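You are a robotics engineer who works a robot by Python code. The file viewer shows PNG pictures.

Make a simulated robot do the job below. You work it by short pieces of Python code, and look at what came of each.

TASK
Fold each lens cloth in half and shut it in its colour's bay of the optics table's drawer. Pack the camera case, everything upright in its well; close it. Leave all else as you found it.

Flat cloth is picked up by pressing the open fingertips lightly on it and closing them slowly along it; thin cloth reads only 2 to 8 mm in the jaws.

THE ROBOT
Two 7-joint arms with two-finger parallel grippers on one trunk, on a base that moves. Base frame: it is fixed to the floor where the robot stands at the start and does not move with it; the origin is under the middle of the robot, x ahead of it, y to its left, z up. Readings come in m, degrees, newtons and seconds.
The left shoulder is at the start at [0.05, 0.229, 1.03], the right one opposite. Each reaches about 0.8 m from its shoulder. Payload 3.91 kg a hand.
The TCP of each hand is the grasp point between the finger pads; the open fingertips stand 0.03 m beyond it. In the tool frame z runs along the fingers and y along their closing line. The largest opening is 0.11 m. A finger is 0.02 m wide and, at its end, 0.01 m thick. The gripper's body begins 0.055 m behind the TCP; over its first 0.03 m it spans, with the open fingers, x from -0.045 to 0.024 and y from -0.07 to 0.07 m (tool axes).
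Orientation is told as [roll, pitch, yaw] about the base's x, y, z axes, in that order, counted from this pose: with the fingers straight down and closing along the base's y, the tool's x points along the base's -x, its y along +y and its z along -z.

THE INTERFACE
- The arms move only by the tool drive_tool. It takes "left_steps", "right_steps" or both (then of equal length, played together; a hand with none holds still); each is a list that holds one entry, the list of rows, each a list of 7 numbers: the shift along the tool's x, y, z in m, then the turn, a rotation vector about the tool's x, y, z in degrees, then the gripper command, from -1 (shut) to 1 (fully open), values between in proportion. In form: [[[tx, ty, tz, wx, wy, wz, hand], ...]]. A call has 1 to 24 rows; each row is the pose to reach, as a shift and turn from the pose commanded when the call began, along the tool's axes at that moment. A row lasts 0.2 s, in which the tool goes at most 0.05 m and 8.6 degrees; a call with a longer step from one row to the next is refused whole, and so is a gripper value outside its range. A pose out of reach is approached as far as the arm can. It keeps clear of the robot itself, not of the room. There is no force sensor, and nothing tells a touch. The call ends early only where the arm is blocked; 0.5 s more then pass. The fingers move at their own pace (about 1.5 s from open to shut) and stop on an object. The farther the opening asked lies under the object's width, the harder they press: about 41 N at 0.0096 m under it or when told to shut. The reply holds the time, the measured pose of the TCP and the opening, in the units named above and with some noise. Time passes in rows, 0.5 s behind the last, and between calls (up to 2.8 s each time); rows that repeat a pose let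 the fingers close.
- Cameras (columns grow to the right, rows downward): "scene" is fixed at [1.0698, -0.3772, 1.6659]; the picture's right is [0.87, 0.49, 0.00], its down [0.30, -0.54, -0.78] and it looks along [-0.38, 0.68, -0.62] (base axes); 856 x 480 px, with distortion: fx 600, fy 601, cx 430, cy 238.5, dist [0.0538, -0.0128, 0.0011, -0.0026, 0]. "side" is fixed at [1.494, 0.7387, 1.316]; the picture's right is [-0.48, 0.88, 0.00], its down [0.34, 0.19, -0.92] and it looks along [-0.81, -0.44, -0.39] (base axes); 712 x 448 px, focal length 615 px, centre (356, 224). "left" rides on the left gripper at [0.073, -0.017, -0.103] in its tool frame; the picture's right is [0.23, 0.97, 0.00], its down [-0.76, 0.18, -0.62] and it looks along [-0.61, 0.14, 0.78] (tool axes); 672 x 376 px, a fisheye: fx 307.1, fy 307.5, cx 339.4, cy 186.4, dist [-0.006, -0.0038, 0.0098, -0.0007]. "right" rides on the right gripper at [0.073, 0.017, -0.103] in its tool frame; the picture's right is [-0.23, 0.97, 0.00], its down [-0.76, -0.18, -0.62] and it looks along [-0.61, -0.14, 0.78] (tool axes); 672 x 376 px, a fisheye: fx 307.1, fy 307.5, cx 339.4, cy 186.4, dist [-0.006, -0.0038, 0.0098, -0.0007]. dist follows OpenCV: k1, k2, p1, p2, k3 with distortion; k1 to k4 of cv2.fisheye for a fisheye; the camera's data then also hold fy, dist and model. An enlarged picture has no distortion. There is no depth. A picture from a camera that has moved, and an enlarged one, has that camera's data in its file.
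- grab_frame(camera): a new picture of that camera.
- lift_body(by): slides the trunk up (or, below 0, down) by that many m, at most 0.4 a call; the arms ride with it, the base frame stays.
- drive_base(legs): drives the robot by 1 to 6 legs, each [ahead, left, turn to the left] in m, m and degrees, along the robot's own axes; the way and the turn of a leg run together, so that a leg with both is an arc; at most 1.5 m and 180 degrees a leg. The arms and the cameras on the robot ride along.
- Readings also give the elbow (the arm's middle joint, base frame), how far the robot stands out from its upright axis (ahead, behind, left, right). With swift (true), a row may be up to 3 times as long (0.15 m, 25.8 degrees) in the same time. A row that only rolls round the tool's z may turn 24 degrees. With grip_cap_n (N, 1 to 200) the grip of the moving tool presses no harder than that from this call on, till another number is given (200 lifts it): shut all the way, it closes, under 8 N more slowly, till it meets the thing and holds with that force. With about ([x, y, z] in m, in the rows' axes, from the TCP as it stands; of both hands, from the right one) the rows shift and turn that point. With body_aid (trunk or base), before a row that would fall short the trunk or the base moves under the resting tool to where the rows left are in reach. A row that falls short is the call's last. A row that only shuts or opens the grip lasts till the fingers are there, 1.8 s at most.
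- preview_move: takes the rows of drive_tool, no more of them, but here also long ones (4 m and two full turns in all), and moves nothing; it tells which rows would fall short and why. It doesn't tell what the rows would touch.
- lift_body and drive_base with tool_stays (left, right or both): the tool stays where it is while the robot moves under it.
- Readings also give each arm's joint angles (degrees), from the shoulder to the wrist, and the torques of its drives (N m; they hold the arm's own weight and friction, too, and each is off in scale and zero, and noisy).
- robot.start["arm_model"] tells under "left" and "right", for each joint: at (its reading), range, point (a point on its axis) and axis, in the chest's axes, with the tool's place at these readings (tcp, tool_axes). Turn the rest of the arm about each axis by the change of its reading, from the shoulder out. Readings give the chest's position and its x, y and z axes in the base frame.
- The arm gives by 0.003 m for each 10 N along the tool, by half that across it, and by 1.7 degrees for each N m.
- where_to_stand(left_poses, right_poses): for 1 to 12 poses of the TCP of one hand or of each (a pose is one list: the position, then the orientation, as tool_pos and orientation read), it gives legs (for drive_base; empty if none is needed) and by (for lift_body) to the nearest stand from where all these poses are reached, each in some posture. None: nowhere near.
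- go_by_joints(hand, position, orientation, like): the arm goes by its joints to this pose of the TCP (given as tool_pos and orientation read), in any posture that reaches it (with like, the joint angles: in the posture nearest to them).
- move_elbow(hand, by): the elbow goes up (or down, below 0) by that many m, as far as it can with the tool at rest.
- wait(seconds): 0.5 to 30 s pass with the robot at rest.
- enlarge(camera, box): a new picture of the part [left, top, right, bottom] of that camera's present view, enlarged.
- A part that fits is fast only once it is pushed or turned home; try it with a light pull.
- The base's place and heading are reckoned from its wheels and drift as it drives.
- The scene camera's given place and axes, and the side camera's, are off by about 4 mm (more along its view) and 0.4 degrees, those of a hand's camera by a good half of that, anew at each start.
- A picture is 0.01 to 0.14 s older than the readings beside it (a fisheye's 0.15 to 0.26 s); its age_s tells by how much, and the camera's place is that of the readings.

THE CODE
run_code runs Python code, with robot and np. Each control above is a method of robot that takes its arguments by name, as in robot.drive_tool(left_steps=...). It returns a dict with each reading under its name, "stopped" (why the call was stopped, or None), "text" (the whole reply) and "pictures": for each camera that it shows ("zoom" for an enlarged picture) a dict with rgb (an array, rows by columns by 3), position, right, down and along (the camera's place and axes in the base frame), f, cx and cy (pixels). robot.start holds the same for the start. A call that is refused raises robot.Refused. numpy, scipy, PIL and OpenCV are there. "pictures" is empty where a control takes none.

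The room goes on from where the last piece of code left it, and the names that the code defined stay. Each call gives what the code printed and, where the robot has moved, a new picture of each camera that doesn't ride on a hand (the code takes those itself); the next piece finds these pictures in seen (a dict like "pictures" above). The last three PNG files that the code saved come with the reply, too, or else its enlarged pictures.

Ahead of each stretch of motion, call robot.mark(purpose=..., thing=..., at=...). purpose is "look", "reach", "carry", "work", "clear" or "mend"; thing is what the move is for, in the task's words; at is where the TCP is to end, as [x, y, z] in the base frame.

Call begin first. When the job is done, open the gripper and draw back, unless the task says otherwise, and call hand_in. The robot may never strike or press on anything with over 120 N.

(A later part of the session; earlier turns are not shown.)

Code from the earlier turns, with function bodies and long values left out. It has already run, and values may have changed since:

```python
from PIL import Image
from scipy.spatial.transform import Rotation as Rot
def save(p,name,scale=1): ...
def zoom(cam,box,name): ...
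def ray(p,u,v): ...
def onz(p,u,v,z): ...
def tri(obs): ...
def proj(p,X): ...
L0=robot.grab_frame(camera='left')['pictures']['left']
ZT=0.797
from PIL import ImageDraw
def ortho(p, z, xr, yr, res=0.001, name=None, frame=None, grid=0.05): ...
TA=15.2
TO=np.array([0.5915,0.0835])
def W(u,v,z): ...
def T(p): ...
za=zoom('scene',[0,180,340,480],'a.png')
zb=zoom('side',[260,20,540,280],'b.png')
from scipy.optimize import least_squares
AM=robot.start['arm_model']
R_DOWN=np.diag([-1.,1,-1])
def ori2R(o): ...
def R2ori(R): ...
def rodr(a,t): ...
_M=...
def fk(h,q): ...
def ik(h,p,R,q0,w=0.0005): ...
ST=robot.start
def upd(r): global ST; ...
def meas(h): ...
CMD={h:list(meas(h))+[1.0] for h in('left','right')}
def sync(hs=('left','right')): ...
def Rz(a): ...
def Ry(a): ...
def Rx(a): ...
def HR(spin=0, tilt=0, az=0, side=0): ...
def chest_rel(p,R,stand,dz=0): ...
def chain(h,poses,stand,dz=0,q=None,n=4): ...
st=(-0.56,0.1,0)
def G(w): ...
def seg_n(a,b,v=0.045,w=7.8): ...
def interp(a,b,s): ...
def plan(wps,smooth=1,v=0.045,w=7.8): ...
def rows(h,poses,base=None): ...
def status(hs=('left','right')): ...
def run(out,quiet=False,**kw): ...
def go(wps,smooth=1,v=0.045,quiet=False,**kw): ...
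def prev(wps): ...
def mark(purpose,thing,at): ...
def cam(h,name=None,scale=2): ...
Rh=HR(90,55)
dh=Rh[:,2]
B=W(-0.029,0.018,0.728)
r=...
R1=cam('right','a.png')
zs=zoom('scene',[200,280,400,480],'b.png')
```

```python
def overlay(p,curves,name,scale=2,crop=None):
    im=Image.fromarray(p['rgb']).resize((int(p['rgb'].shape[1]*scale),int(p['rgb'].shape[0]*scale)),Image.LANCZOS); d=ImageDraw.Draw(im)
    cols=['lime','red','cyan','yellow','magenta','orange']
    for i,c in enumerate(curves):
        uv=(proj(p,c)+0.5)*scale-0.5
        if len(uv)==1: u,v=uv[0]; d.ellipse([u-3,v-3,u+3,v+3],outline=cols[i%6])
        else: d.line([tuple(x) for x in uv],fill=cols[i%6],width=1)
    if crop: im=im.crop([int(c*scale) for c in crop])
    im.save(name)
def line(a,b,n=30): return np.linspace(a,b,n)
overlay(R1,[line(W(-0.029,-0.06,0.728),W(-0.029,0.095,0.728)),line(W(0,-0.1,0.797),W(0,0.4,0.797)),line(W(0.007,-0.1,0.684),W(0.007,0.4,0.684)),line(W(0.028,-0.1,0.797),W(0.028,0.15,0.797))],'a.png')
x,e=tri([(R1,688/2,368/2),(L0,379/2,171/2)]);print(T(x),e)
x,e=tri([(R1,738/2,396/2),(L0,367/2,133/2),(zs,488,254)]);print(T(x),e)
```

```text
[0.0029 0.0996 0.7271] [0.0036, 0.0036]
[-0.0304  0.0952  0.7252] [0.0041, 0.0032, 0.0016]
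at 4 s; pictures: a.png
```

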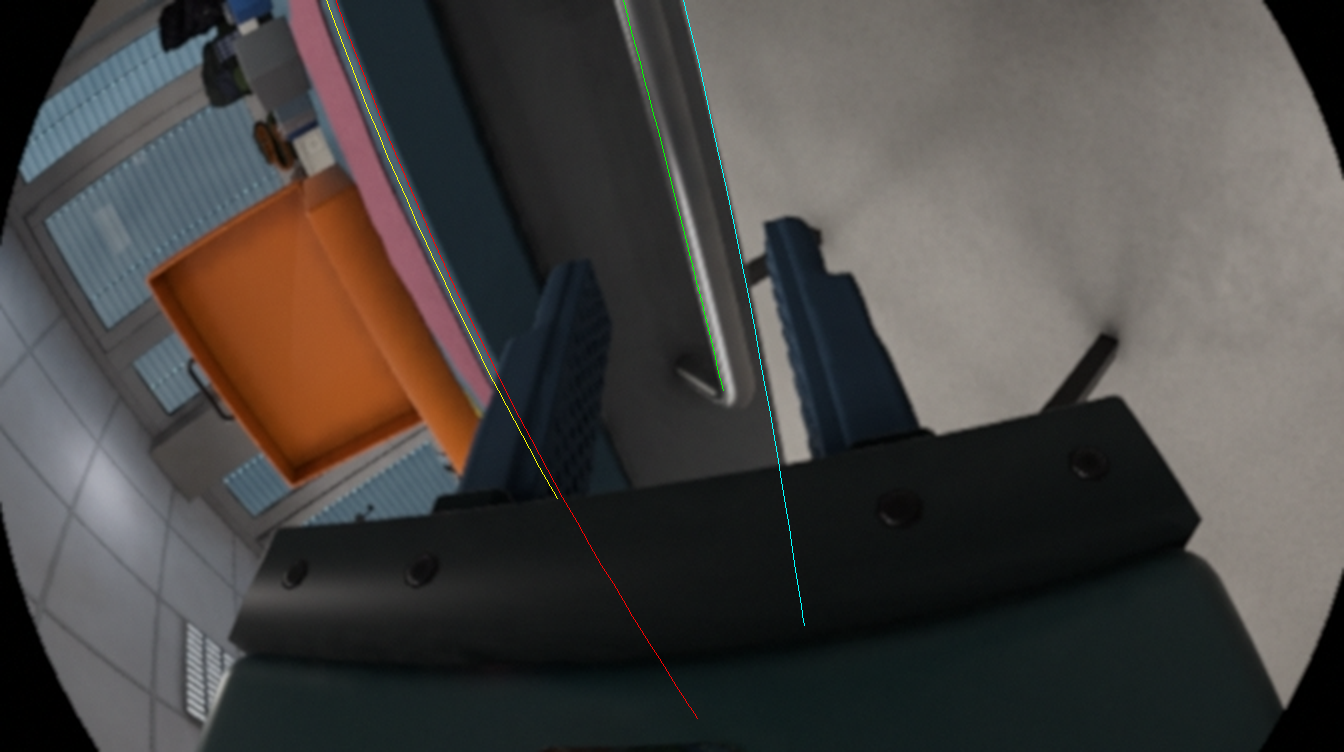

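```python
def hp(u,t): 
    R=HR(90,t); return W(u,0.018,0.726)-0.015*R[:,2],R
p,R=hp(-0.031,55)
go([{'right':(p,R,G(0.036)),'n':3},{'right':(None,None,-1)}],smooth=0,grip_cap_n=25)
if 0.004<ST['right_grip_width']<0.02:
    p,R=hp(-0.031-0.19,45)
    mark('work','drawer',p)
    go([{'right':(p,R,-1),'n':8}])
Lp=cam('left','a.png')
Rp=cam('right','b.png')
```

```text
t 5.6 rows 4 chest [0.0014, -0.001, 1.0283]
  right T [-0.044   0.0178  0.7353] err mm [-0.7 -0.2  0.7] ang 0.2 w 0.012 q [94, -7, -131, 84, -152, 54, -152]
t 7.7 rows 8 chest [0.0001, 0.0005, 1.0292]
  right T [-0.2308  0.0162  0.7367] err mm [ 0.8 -1.8  0.1] ang 0.7 w 0.0119 q [98, -4, -129, 121, -148, 78, -139]
at 8 s; pictures: scene, side, a.png, b.png
```

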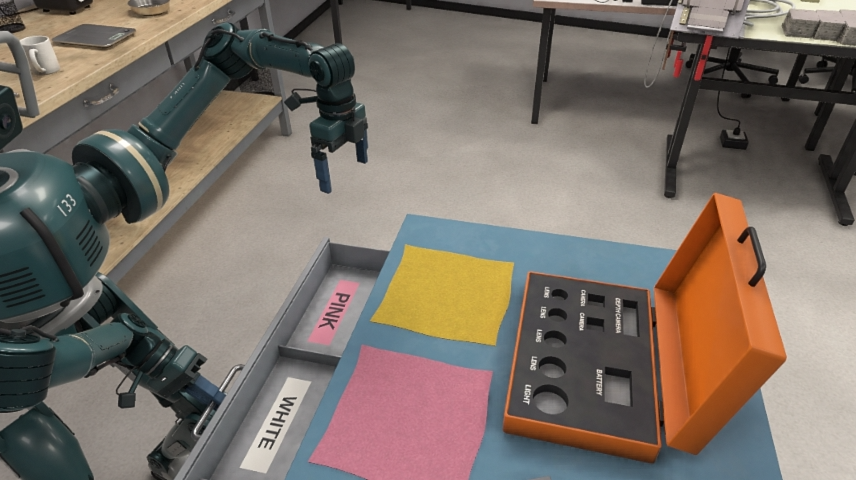

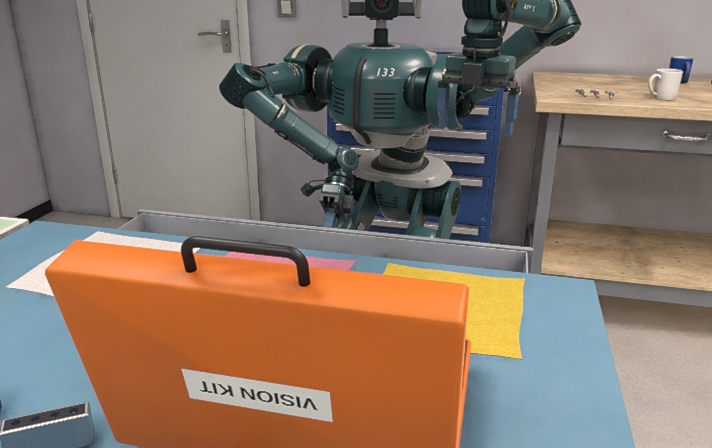

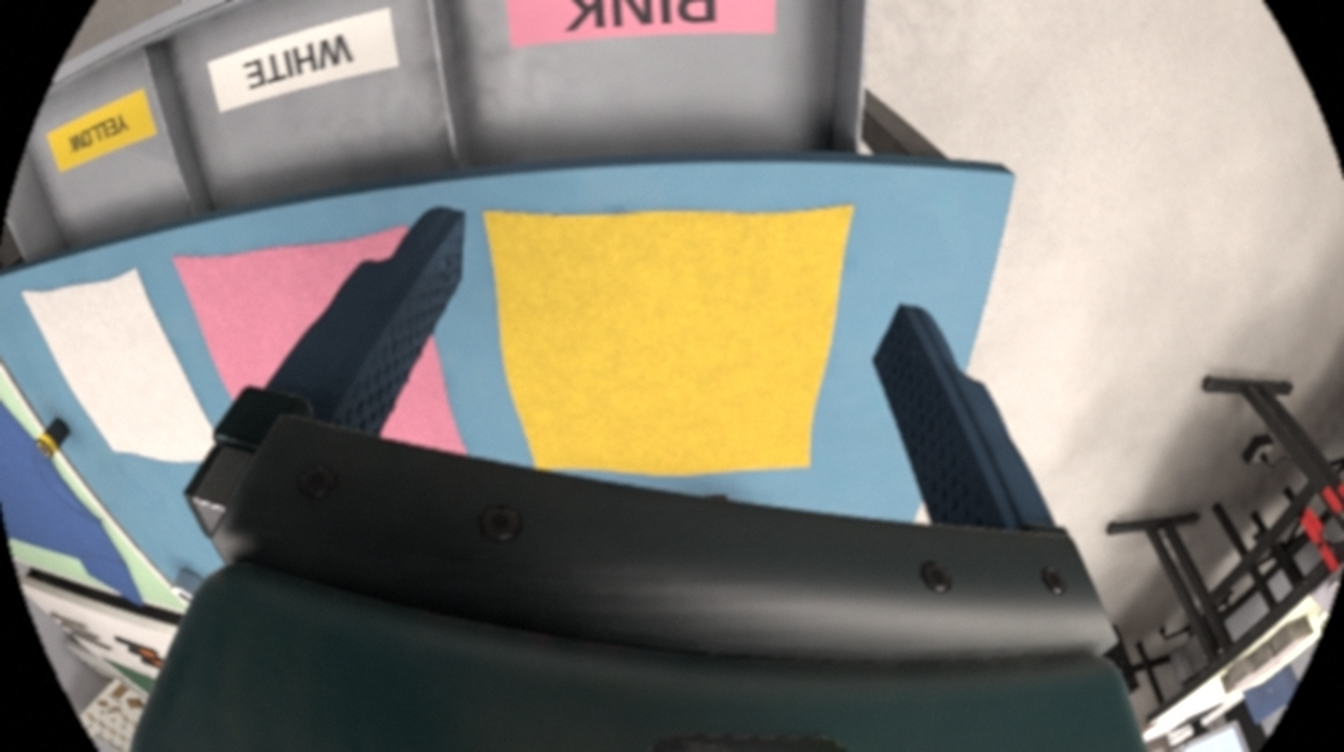

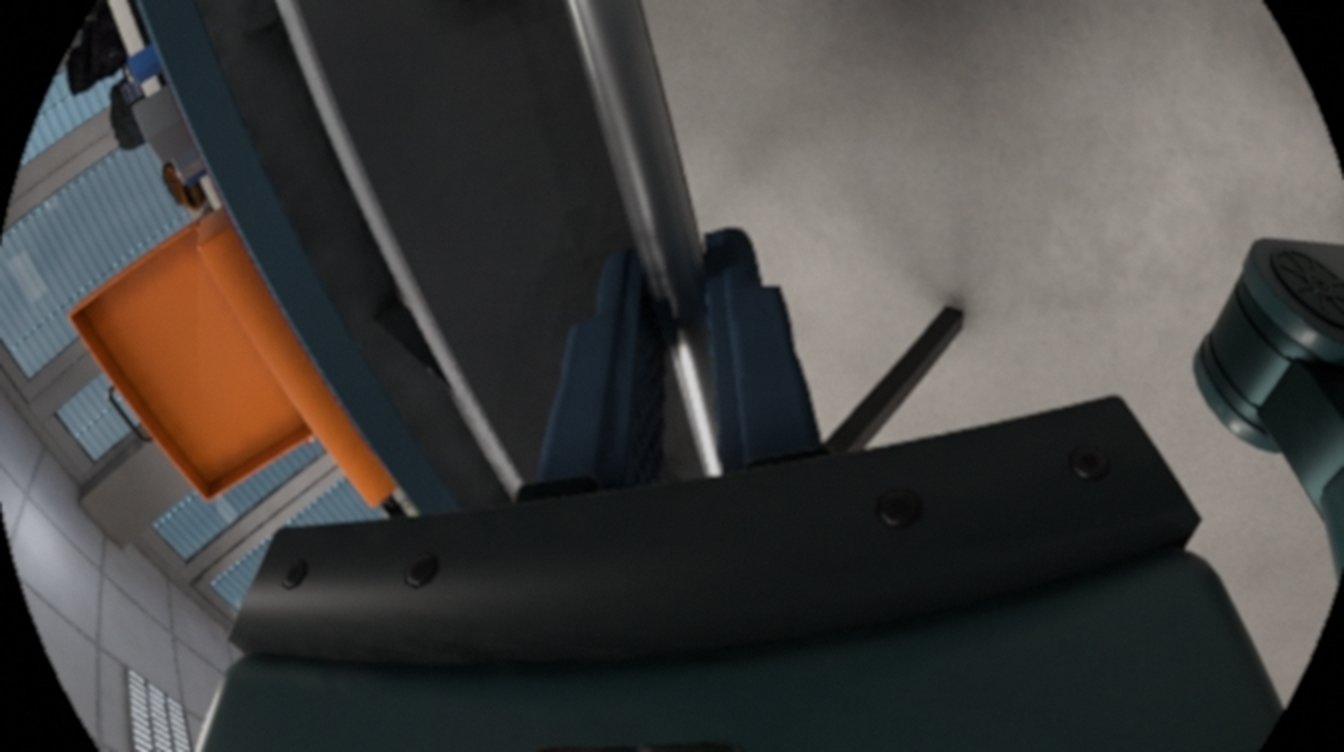

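```python
zd=zoom('scene',[170,225,420,480],'a.png')
ze=zoom('side',[90,170,560,330],'b.png')
sc=seen['scene'];sd=seen['side']
for n,o in [('pink lab far-left',[(sc,358,283),(Lp,776/2,33/2)]),('pink lab far-right',[(sc,330,345),(Lp,510/2,47/2)]),('white lab far-left',[(sc,311,381),(Lp,398/2,65/2)]),('white near-left',[(sc,288,377),(Lp,389/2,9/2)]),('white near-right',[(sc,240,467),(Lp,208/2,62/2)]),('front-left top',[(sc,328,239),(sd,531,249)])]:
    x,e=tri(o);print(n,T(x),e)
ortho(Lp,0.69,(-0.25,0.15),(-0.55,0.6),name='c.png',frame=(TO,TA))
```

```text
pink lab far-left [-0.0772  0.4176  0.6919] [0.0026, 0.0026]
pink lab far-right [-0.0732  0.2154  0.6943] [0.0018, 0.0018]
white lab far-left [-0.0742  0.1181  0.6951] [0.001, 0.001]
white near-left [-0.123   0.1176  0.6941] [0.0007, 0.0007]
white near-right [-0.1226 -0.0816  0.6943] [0.0019, 0.0019]
front-left top [-0.1713  0.4762  0.7657] [0.0033, 0.0033]
at 8 s; pictures: a.png, b.png, c.png
```

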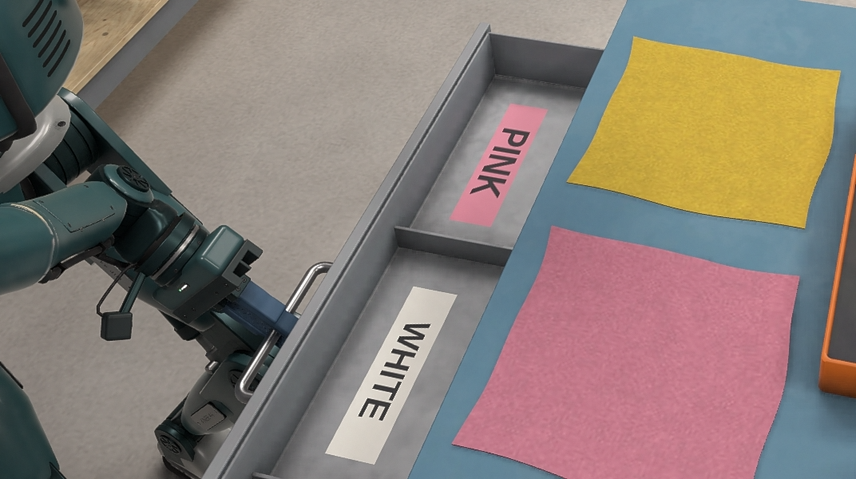

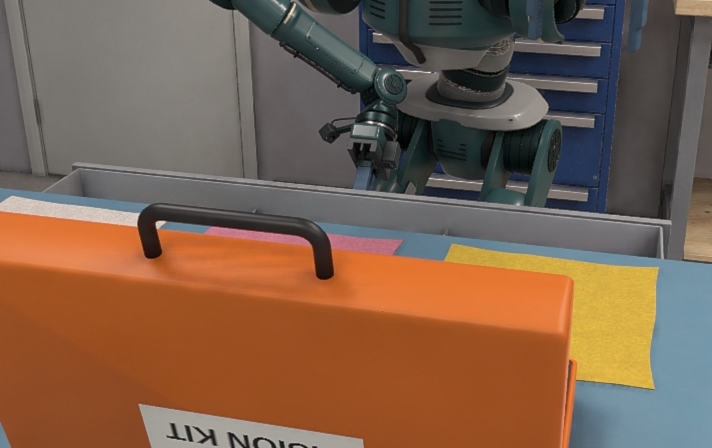

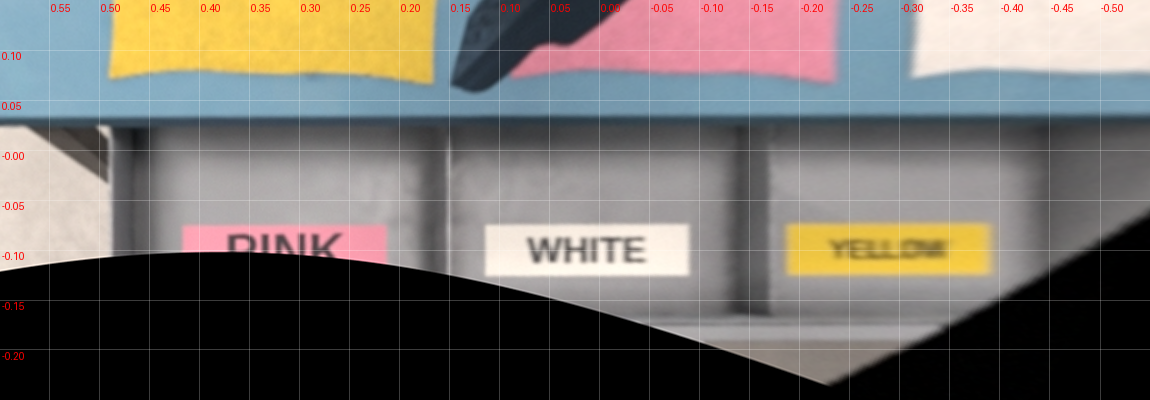

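```python
for uv,z in [((335,284),0.745),((310,277),0.745),((275,268),0.745),((370,289),0.745)]: print(onz(zb,*uv,z))
for uv,z in [((172,175),0.75),((150,212),0.745),((100,252),0.745),((50,280),0.745)]: print(onz(za,*uv,z))
r=prev([{'right':(*hp(-0.26,38),-1)},{'right':(*hp(-0.29,30),-1)}])
im=np.clip((Rp['rgb']/255.)**0.5*255*1.2,0,255).astype(np.uint8); Image.fromarray(im).resize((1344,752),Image.LANCZOS).save('a.png')
```

```text
[0.0193 0.031  0.745 ]
[ 0.0077 -0.0208  0.745 ]
[-0.0056 -0.0945  0.745 ]
[0.0141 0.091  0.745 ]
[-0.0295  0.128   0.75  ]
[-0.0001  0.0687  0.745 ]
[ 0.006  -0.0089  0.745 ]
[-0.0062 -0.0683  0.745 ]
every row is in reach
at 8 s; pictures: scene, side, a.png
```

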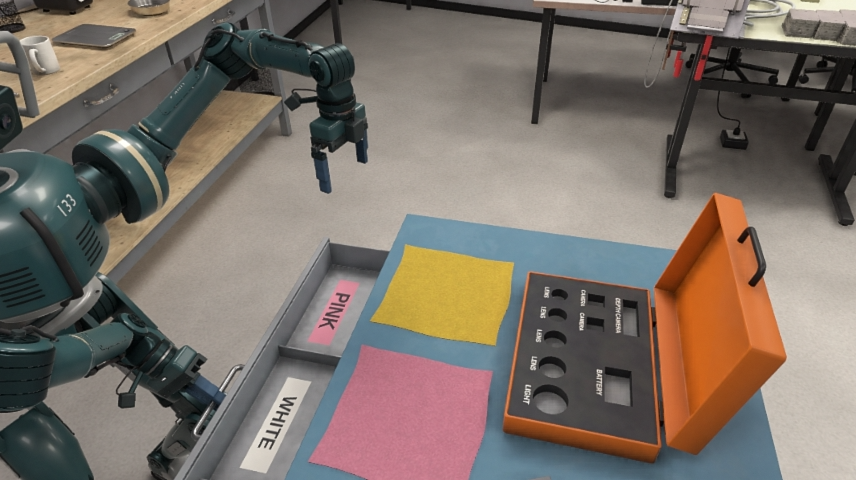

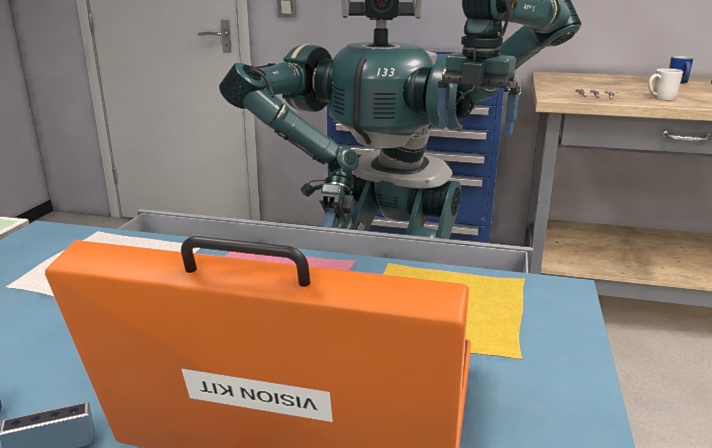

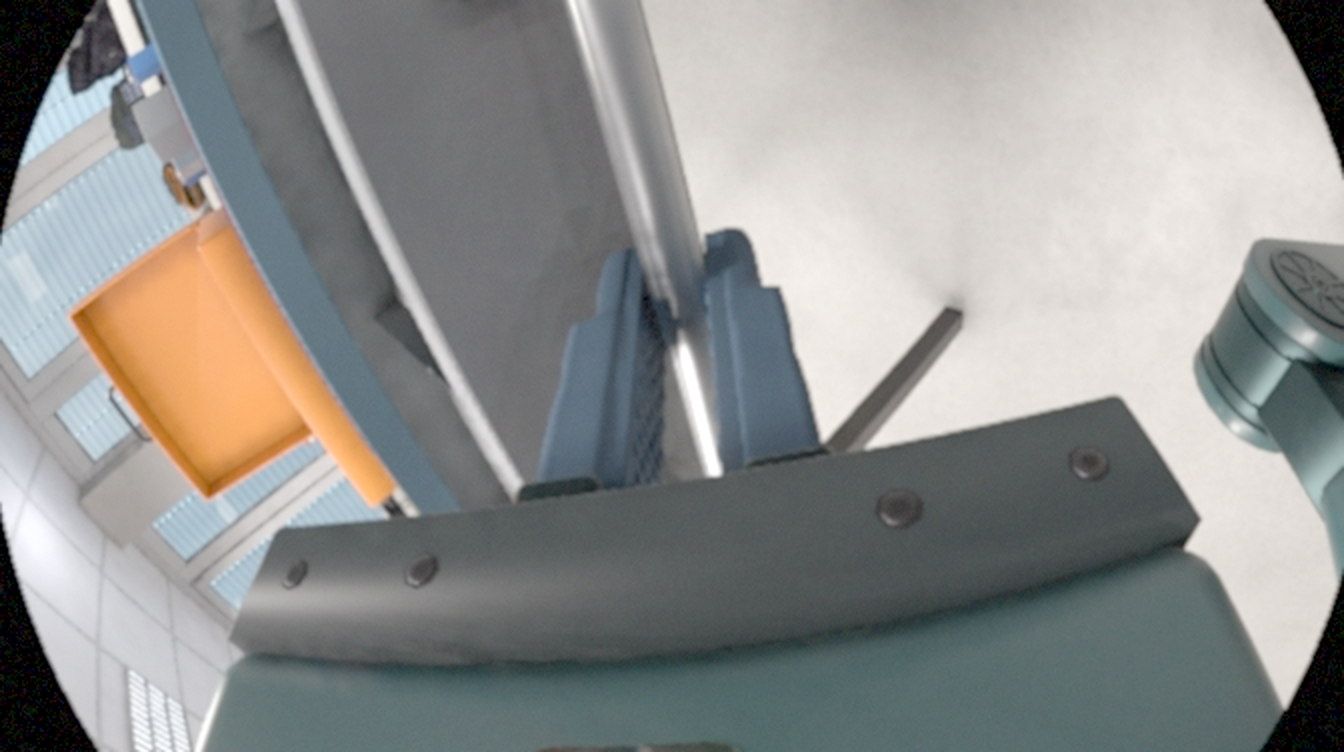

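```python
def onv(p,uu,vv,v):
    o,d=ray(p,uu,vv); a=T(o); b=T(o+d)-a; return a+b*(v-a[1])/b[1]
def onu(p,uu,vv,u):
    o,d=ray(p,uu,vv); a=T(o); b=T(o+d)-a; return a+b*(u-a[0])/b[0]
print(onv(Rp,376/2,315/2,0.167),onv(Rp,440/2,375/2,0.167))
print(onv(zd,397,228,0.167),onv(zd,397,247,0.167),onv(zd,491,34,0.467),onv(zd,495,75,0.467))
```

```text
[0.263  0.167  0.7249] [0.0858 0.167  0.7265]
[-0.1594  0.167   0.7219] [-0.1649  0.167   0.6891] [-0.1634  0.467   0.7579] [-0.1654  0.467   0.6886]
at 8 s; pictures: none, as the robot has not moved
```

```python
p,R=hp(-0.293,30)
mark('work','drawer',p)
go([{'right':(p,R,-1),'n':4}])
def base_pose():
    x,y,hd=ST['robot x, y, heading']; return np.array([x,y,0.]),hd
def RB(a,l,z):
    o,hd=base_pose(); return o+Rz(hd)@np.array([a,l,z])
def RBR(spin,tilt=0): return Rz(base_pose()[1]-TA)@HR(spin,tilt)
wps=[{'right':(None,None,G(0.04))},{'right':(p-0.045*R[:,2]+W(0.012,0,0)-W(0,0,0),None,G(0.04))},
     {'right':(RB(0.46,-0.11,0.93),RBR(90),G(0.06)),'left':(RB(0.46,0.11,0.93),RBR(-90),G(0.06))}]
r=prev(wps)
print(ST['robot x, y, heading'],T(RB(0.46,-0.11,0.93)))
```

```text
t 9.0 rows 4 chest [-0.001, 0.0004, 1.0319]
  right T [-0.2992  0.0174  0.7407] err mm [ 1.3 -0.6  1.7] ang 0.6 w 0.012 q [98, -1, -124, 128, -134, 75, -143]
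left hand would fall short: row 3 (row 3: joint 1, 2 at its end (1 is at the shoulder); short by 0.019 m and 5.0 degrees; another posture of the arm reaches the last pose; with body_aid the robot looks for a place from which the rows are in reach)
right hand would fall short: row 3 (row 3: joint 7 at its end (1 is at the shoulder); short by 0.147 m and 18.0 degrees; another posture of the arm reaches the last pose; with body_aid the robot looks for a place from which the rows are in reach)
[0.0001, -0.0031, 0.2] [-0.1776 -0.1538  0.93  ]
at 9 s; pictures: scene, side
```

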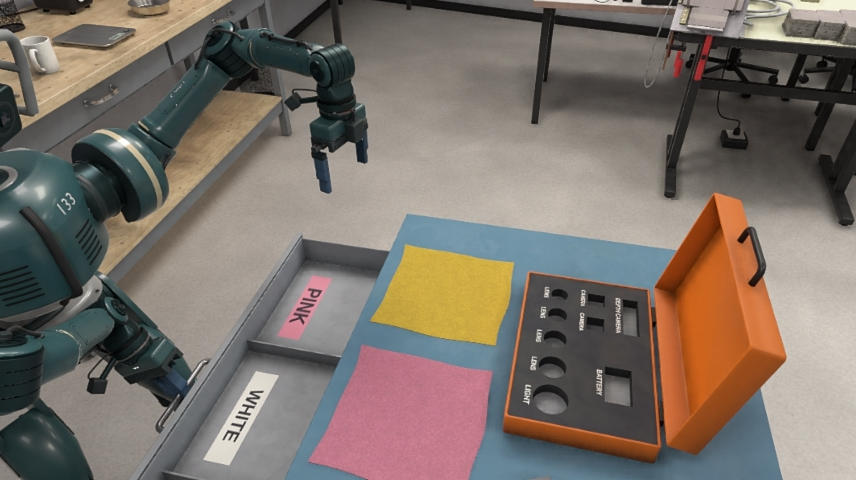

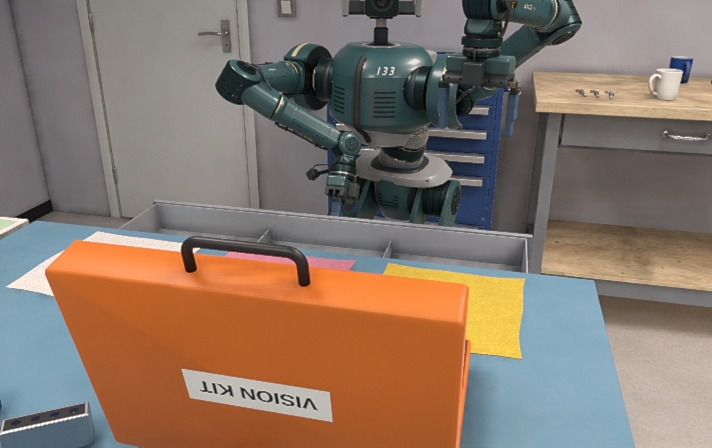

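```python
def Rc(spin,tilt=0): return Ry(-tilt)@Rz(spin)@R_DOWN
for h,s in(('left',1),('right',-1)):
  for q0 in ([90,20,-80,95,80,-95,60],[70,20,-50,95,50,-95,60]):
    q=np.array(q0,float)
    for p in [(0.46,0.11,-0.1),(0.608,0.095,-0.2),(0.58,0.095,-0.08),(0.45,0.095,-0.08),(0.45,0.095,-0.2),(0.29,0.095,-0.3),(0.29,0.095,-0.1)]:
        for _ in range(2): q,e=ik(h,np.array(p)*[1,s,1],Rc(-90*s),q)
        print(h,p,q.round(0),'%.4f'%e,fk(h,q)[2][3].round(2))
```

```text
left (0.46, 0.11, -0.1) [  91.   30.  -75.   96.   93. -105.  -23.] 0.0000 [0.33 0.37 0.01]
left (0.608, 0.095, -0.2) [ 86.  10. -83.  48.  83. -92. -52.] 0.0000 [ 0.36  0.26 -0.02]
left (0.58, 0.095, -0.08) [  96.   13.  -79.   56.   88. -104.  -47.] 0.0000 [0.35 0.28 0.04]
left (0.45, 0.095, -0.08) [  95.   28.  -76.   97.   96. -106.  -20.] 0.0000 [0.33 0.36 0.03]
left (0.45, 0.095, -0.2) [ 83.  30. -83. 100.  85. -94. -21.] 0.0000 [ 0.33  0.37 -0.03]
left (0.29, 0.095, -0.3) [ 68.  36. -93. 130.  66. -89.   4.] 0.0000 [ 0.29  0.4  -0.1 ]
left (0.29, 0.095, -0.1) [  92.   34.  -71.  131.  104. -104.    9.] 0.0000 [0.32 0.38 0.01]
left (0.46, 0.11, -0.1) [  83.   28.  -64.   96.   86. -113.  -23.] 0.0000 [ 0.33  0.36 -0.03]
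left (0.608, 0.095, -0.2) [ 82.   9. -74.  48.  74. -96. -53.] 0.0000 [ 0.36  0.26 -0.04]
left (0.58, 0.095, -0.08) [  92.   12.  -70.   56.   80. -108.  -47.] 0.0000 [0.36 0.27 0.02]
left (0.45, 0.095, -0.08) [  87.   26.  -66.   97.   90. -113.  -20.] 0.0000 [ 0.34  0.35 -0.01]
left (0.45, 0.095, -0.2) [  75.   29.  -73.  100.   79. -101.  -22.] 0.0000 [ 0.32  0.36 -0.07]
left (0.29, 0.095, -0.3) [ 59.  36. -83. 130.  63. -96.   1.] 0.0000 [ 0.28  0.39 -0.13]
left (0.29, 0.095, -0.1) [  84.   31.  -64.  131.  102. -111.   11.] 0.0000 [ 0.32  0.37 -0.02]
right (0.46, 0.11, -0.1) [  91.   30.  -75.   96.   93. -105.  -23.] 0.0000 [ 0.33 -0.37  0.01]
right (0.608, 0.095, -0.2) [ 86.  10. -83.  48.  83. -92. -52.] 0.0000 [ 0.36 -0.26 -0.02]
right (0.58, 0.095, -0.08) [  96.   13.  -79.   56.   88. -104.  -47.] 0.0000 [ 0.35 -0.28  0.04]
right (0.45, 0.095, -0.08) [  95.   28.  -76.   97.   96. -106.  -20.] 0.0000 [ 0.33 -0.36  0.03]
right (0.45, 0.095, -0.2) [ 83.  30. -83. 100.  85. -94. -21.] 0.0000 [ 0.33 -0.37 -0.03]
right (0.29, 0.095, -0.3) [ 68.  36. -93. 130.  66. -89.   4.] 0.0000 [ 0.29 -0.4  -0.1 ]
right (0.29, 0.095, -0.1) [  92.   34.  -71.  131.  104. -104.    9.] 0.0000 [ 0.32 -0.38  0.01]
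right (0.46, 0.11, -0.1) [  83.   28.  -64.   96.   86. -113.  -23.] 0.0000 [ 0.33 -0.36 -0.03]
right (0.608, 0.095, -0.2) [ 82.   9. -74.  48.  74. -96. -53.] 0.0000 [ 0.36 -0.26 -0.04]
right (0.58, 0.095, -0.08) [  92.   12.  -70.   56.   80. -108.  -47.] 0.0000 [ 0.36 -0.27  0.02]
right (0.45, 0.095, -0.08) [  87.   26.  -66.   97.   90. -113.  -20.] 0.0000 [ 0.34 -0.35 -0.01]
right (0.45, 0.095, -0.2) [  75.   29.  -73.  100.   79. -101.  -22.] 0.0000 [ 0.32 -0.36 -0.07]
right (0.29, 0.095, -0.3) [ 59.  36. -83. 130.  63. -96.   1.] 0.0000 [ 0.28 -0.39 -0.13]
right (0.29, 0.095, -0.1) [  84.   31.  -64.  131.  102. -111.   11.] 0.0000 [ 0.32 -0.37 -0.02]
at 9 s; pictures: none, as the robot has not moved
```

```python
p,R=CMD['right'][:2]
wps=[{'right':(None,None,G(0.04))},{'right':(p-0.04*R[:,2]+W(0.008,0,0)-W(0,0,0),None,G(0.04))},{'right':(W(-0.27,-0.04,0.90),HR(75,25),G(0.06))}]
r=prev(wps)
if 'every row is in reach' in r['text']:
    mark('clear','drawer handle',W(-0.27,-0.04,0.90))
    go(wps)
    QN=[91,30,-78,96,93,-103,-23]
    def gbj(h,p,R,like):
        r=upd(robot.go_by_joints(hand=h,position=[float(x) for x in p],orientation=[float(x) for x in R2ori(R)],like=[float(x) for x in like]))
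        CMD[h][0],CMD[h][1]=np.array(p),R; print(r['stopped'],r['time_s']); status([h])
    mark('reach','pink lens cloth',RB(0.48,-0.11,0.93))
    gbj('right',RB(0.48,-0.11,0.93),RBR(90),QN)
```

```text
every row is in reach
t 10.6 rows 6 chest [-0.0009, 0.0005, 1.0318]
  right T [-0.2694 -0.0378  0.9   ] err mm [0.6 2.2 0. ] ang 0.3 w 0.0599 q [117, 22, -103, 132, -99, 73, -158]
None 16.1
  right T [-0.1585 -0.1579  0.9303] err mm [-0.3  1.1  0.3] ang 0.2 w 0.0599 q [94, 29, -80, 91, 94, -102, -27]
at 16 s; pictures: scene, side
```

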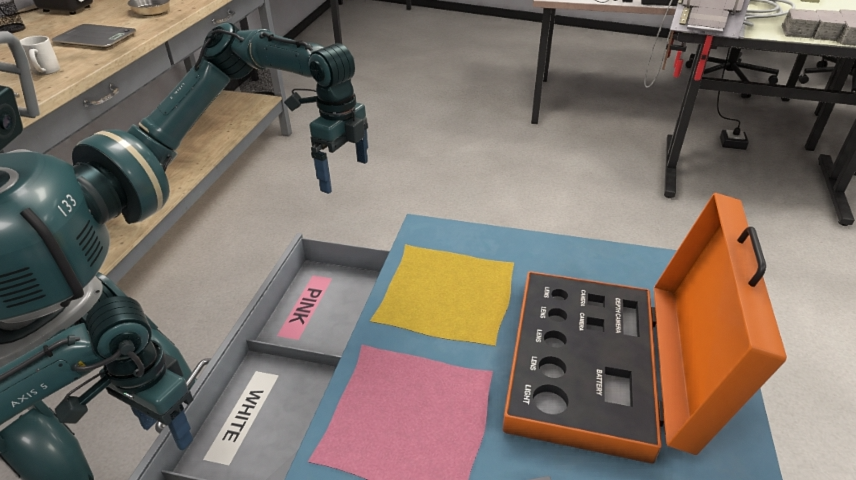

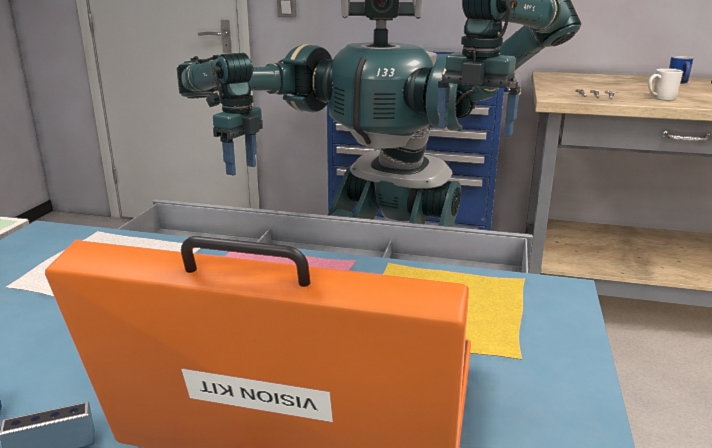

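```python
R2=cam('right')
mark('reach','pink lens cloth',RB(0.48,0.11,0.93))
gbj('left',RB(0.48,0.11,0.93),RBR(-90),QN)
L2=cam('left')
def leg_to(u,v,hd=0):
    o,h0=base_pose(); t=W(u,v,0); d=(Rz(-h0)@(t-o))[:2]; dth=(TA+hd-h0+180)%360-180; th=np.radians(dth)
    if abs(th)>1e-4:
        V=np.array([[np.sin(th),-(1-np.cos(th))],[1-np.cos(th),np.sin(th)]])/th; d=np.linalg.solve(V,d)
    return [float(d[0]),float(d[1]),float(dth)]
def drive(u,v,hd=0,**kw):
    r=upd(robot.drive_base(legs=[leg_to(u,v,hd)],**kw)); sync()
    o,h0=base_pose(); print('drive',r['stopped'],'t',r['time_s'],'base T',T(o),'hd',round(h0-TA,2),'chest',r['chest position']); return r
mark('reach','pink lens cloth',W(0.153,0.118,0.83))
drive(-0.455,0.023)
status()
L3=cam('left','a.png');R3=cam('right','b.png')
```

```text
None 20.8
  left T [-0.1008  0.0542  0.9297] err mm [ 0.5  0.7 -0.3] ang 0.2 w 0.11 q [94, 29, -79, 91, 94, -103, -26]
drive None t 22.4 base T [-0.4527  0.0239  0.    ] hd 0.2 chest [0.1476, -0.0089, 1.0265]
  left T [0.0268 0.1363 0.9299] err mm [0. 0. 0.] ang 0.0 w 0.11 q [94, 29, -79, 91, 94, -103, -26]
  right T [ 0.0272 -0.0842  0.929 ] err mm [0. 0. 0.] ang 0.0 w 0.0599 q [94, 29, -78, 91, 93, -104, -27]
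at 22 s; pictures: scene, side, a.png, b.png
```

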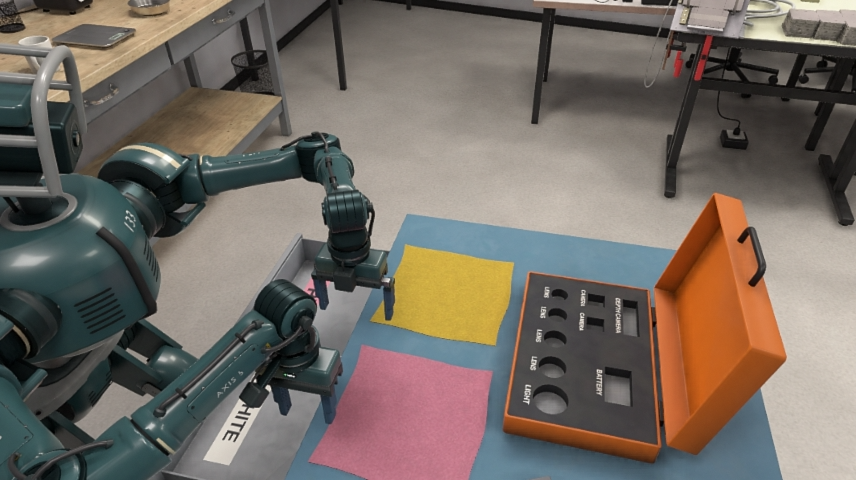

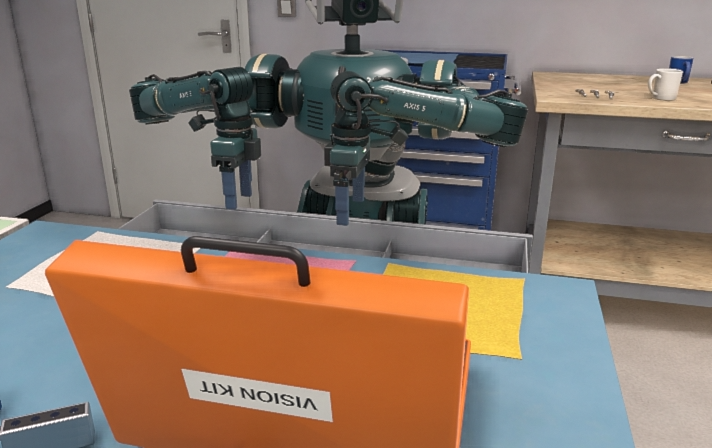

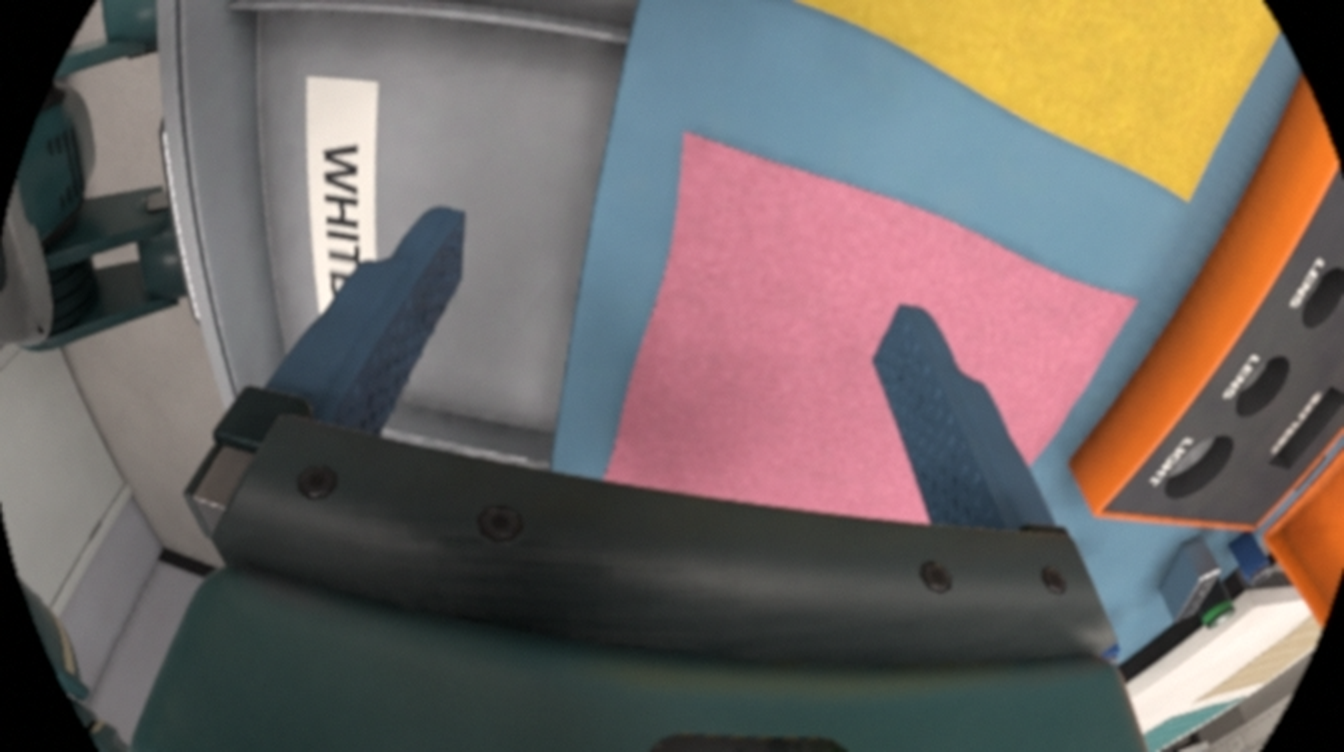

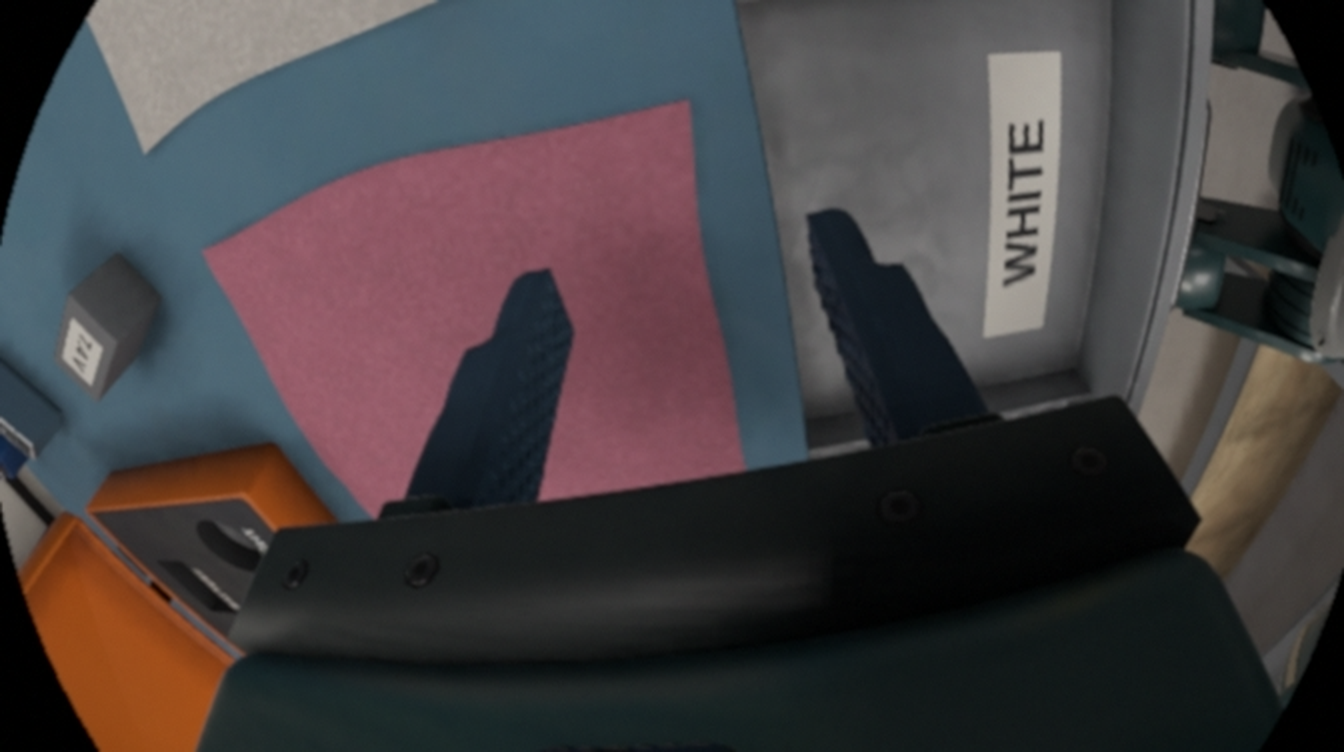

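```python
FR=(TO,TA)
def o2(ps,z,ur,vr,name,res=0.001,grid=0.05):
    ims=[ortho(p,z,ur,vr,res=res,frame=FR,grid=grid) for p in ps]
    I=Image.new('RGB',(sum(i.width for i in ims),ims[0].height)); x=0
    for i in ims: I.paste(i,(x,0)); x+=i.width
    I.save(name)
o2([L3,R3],ZT,(-0.05,0.45),(-0.25,0.3),'a.png',res=0.0008)
for n,p,uv in [('nl',L3,(685,133)),('fl',L3,(1138,300)),('nr',R3,(691,100)),('fr',R3,(203,251))]:
    print(n,T(onz(p,uv[0]/2-.25,uv[1]/2-.25,ZT)))
for n,o in [('lab nl',[(L3,307/2,76/2),(R3,1041/2,328/2)]),('lab fl',[(L3,379/2,81/2),(R3,984/2,337/2)]),('case bot',[(L3,1071/2,467/2),(R3,272/2,444/2)]),('case top',[(L3,1099/2,514/2),(R3,243/2,495/2)])]:
    x,e=tri(o);print(n,T(x),e)
```

```text
nl [0.0266 0.1435 0.797 ]
fl [0.284  0.1371 0.797 ]
nr [ 0.0191 -0.1046  0.797 ]
fr [ 0.2797 -0.1109  0.797 ]
lab nl [-0.1985  0.1158  0.6984] [0.0017, 0.0017]
lab fl [-0.1497  0.1157  0.6968] [0.0026, 0.0026]
case bot [0.3167 0.0186 0.8044] [0.0006, 0.0006]
case top [0.3182 0.0201 0.8461] [0.0, 0.0]
at 22 s; pictures: a.png
```

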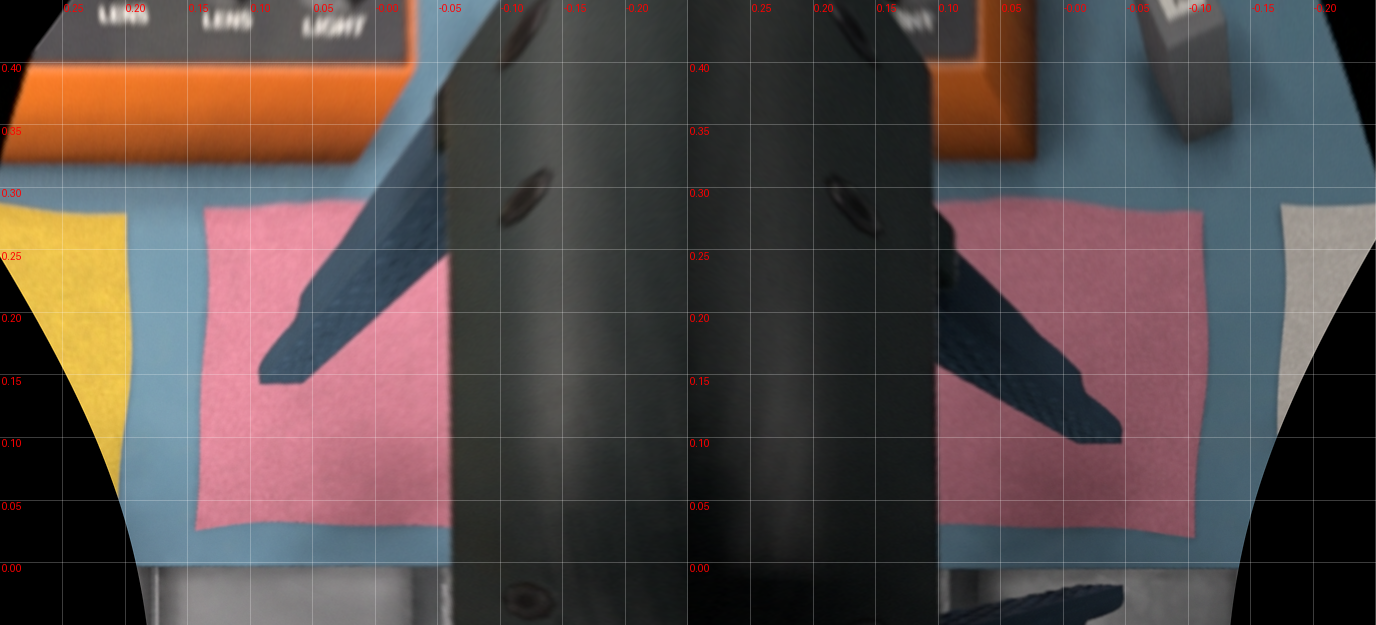

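```python
ZT=0.800
for n,p,uv in [('nl',L3,(685,133)),('fl',L3,(1138,300)),('nr',R3,(691,100)),('fr',R3,(203,251))]:
    print(n,T(onz(p,uv[0]/2-.25,uv[1]/2-.25,0.802)))
RL,RR=HR(-90),HR(90)
def both(u,vc,z,g,hw=0.095,ur=None,**k): return dict(left=(W(u,vc+hw,z),RL,g),right=(W(u if ur is None else ur,vc-hw,z),RR,g),**k)
wps=[both(0.154,0.013,0.855,G(0.06),ur=0.150),both(0.154,0.013,0.826,G(0.06),ur=0.150),both(0.12,0.013,0.96,-1)]
r=prev(wps)
if 'every row is in reach' in r['text']:
    mark('reach','pink lens cloth',W(0.154,0.108,0.83))
    go([dict(wps[0],n=5)])
    L4=cam('left','a.png');R4=cam('right','b.png')
    o2([L4,R4],0.802,(-0.05,0.35),(-0.2,0.25),'c.png',res=0.0007)
```

```text
nl [0.0262 0.1449 0.802 ]
fl [0.2781 0.1386 0.802 ]
nr [ 0.0189 -0.1057  0.802 ]
fr [ 0.274  -0.1119  0.802 ]
every row is in reach
t 23.8 rows 5 chest [0.1479, -0.0091, 1.0265]
  left T [0.1509 0.1079 0.8566] err mm [-3.1 -0.1  1.6] ang 0.2 w 0.06 q [89, 8, -82, 47, 84, -95, -51]
  right T [ 0.1504 -0.0834  0.857 ] err mm [ 0.4 -1.4  2. ] ang 0.2 w 0.0599 q [88, 13, -82, 51, 84, -96, -52]
at 24 s; pictures: scene, side, a.png, b.png, c.png
```

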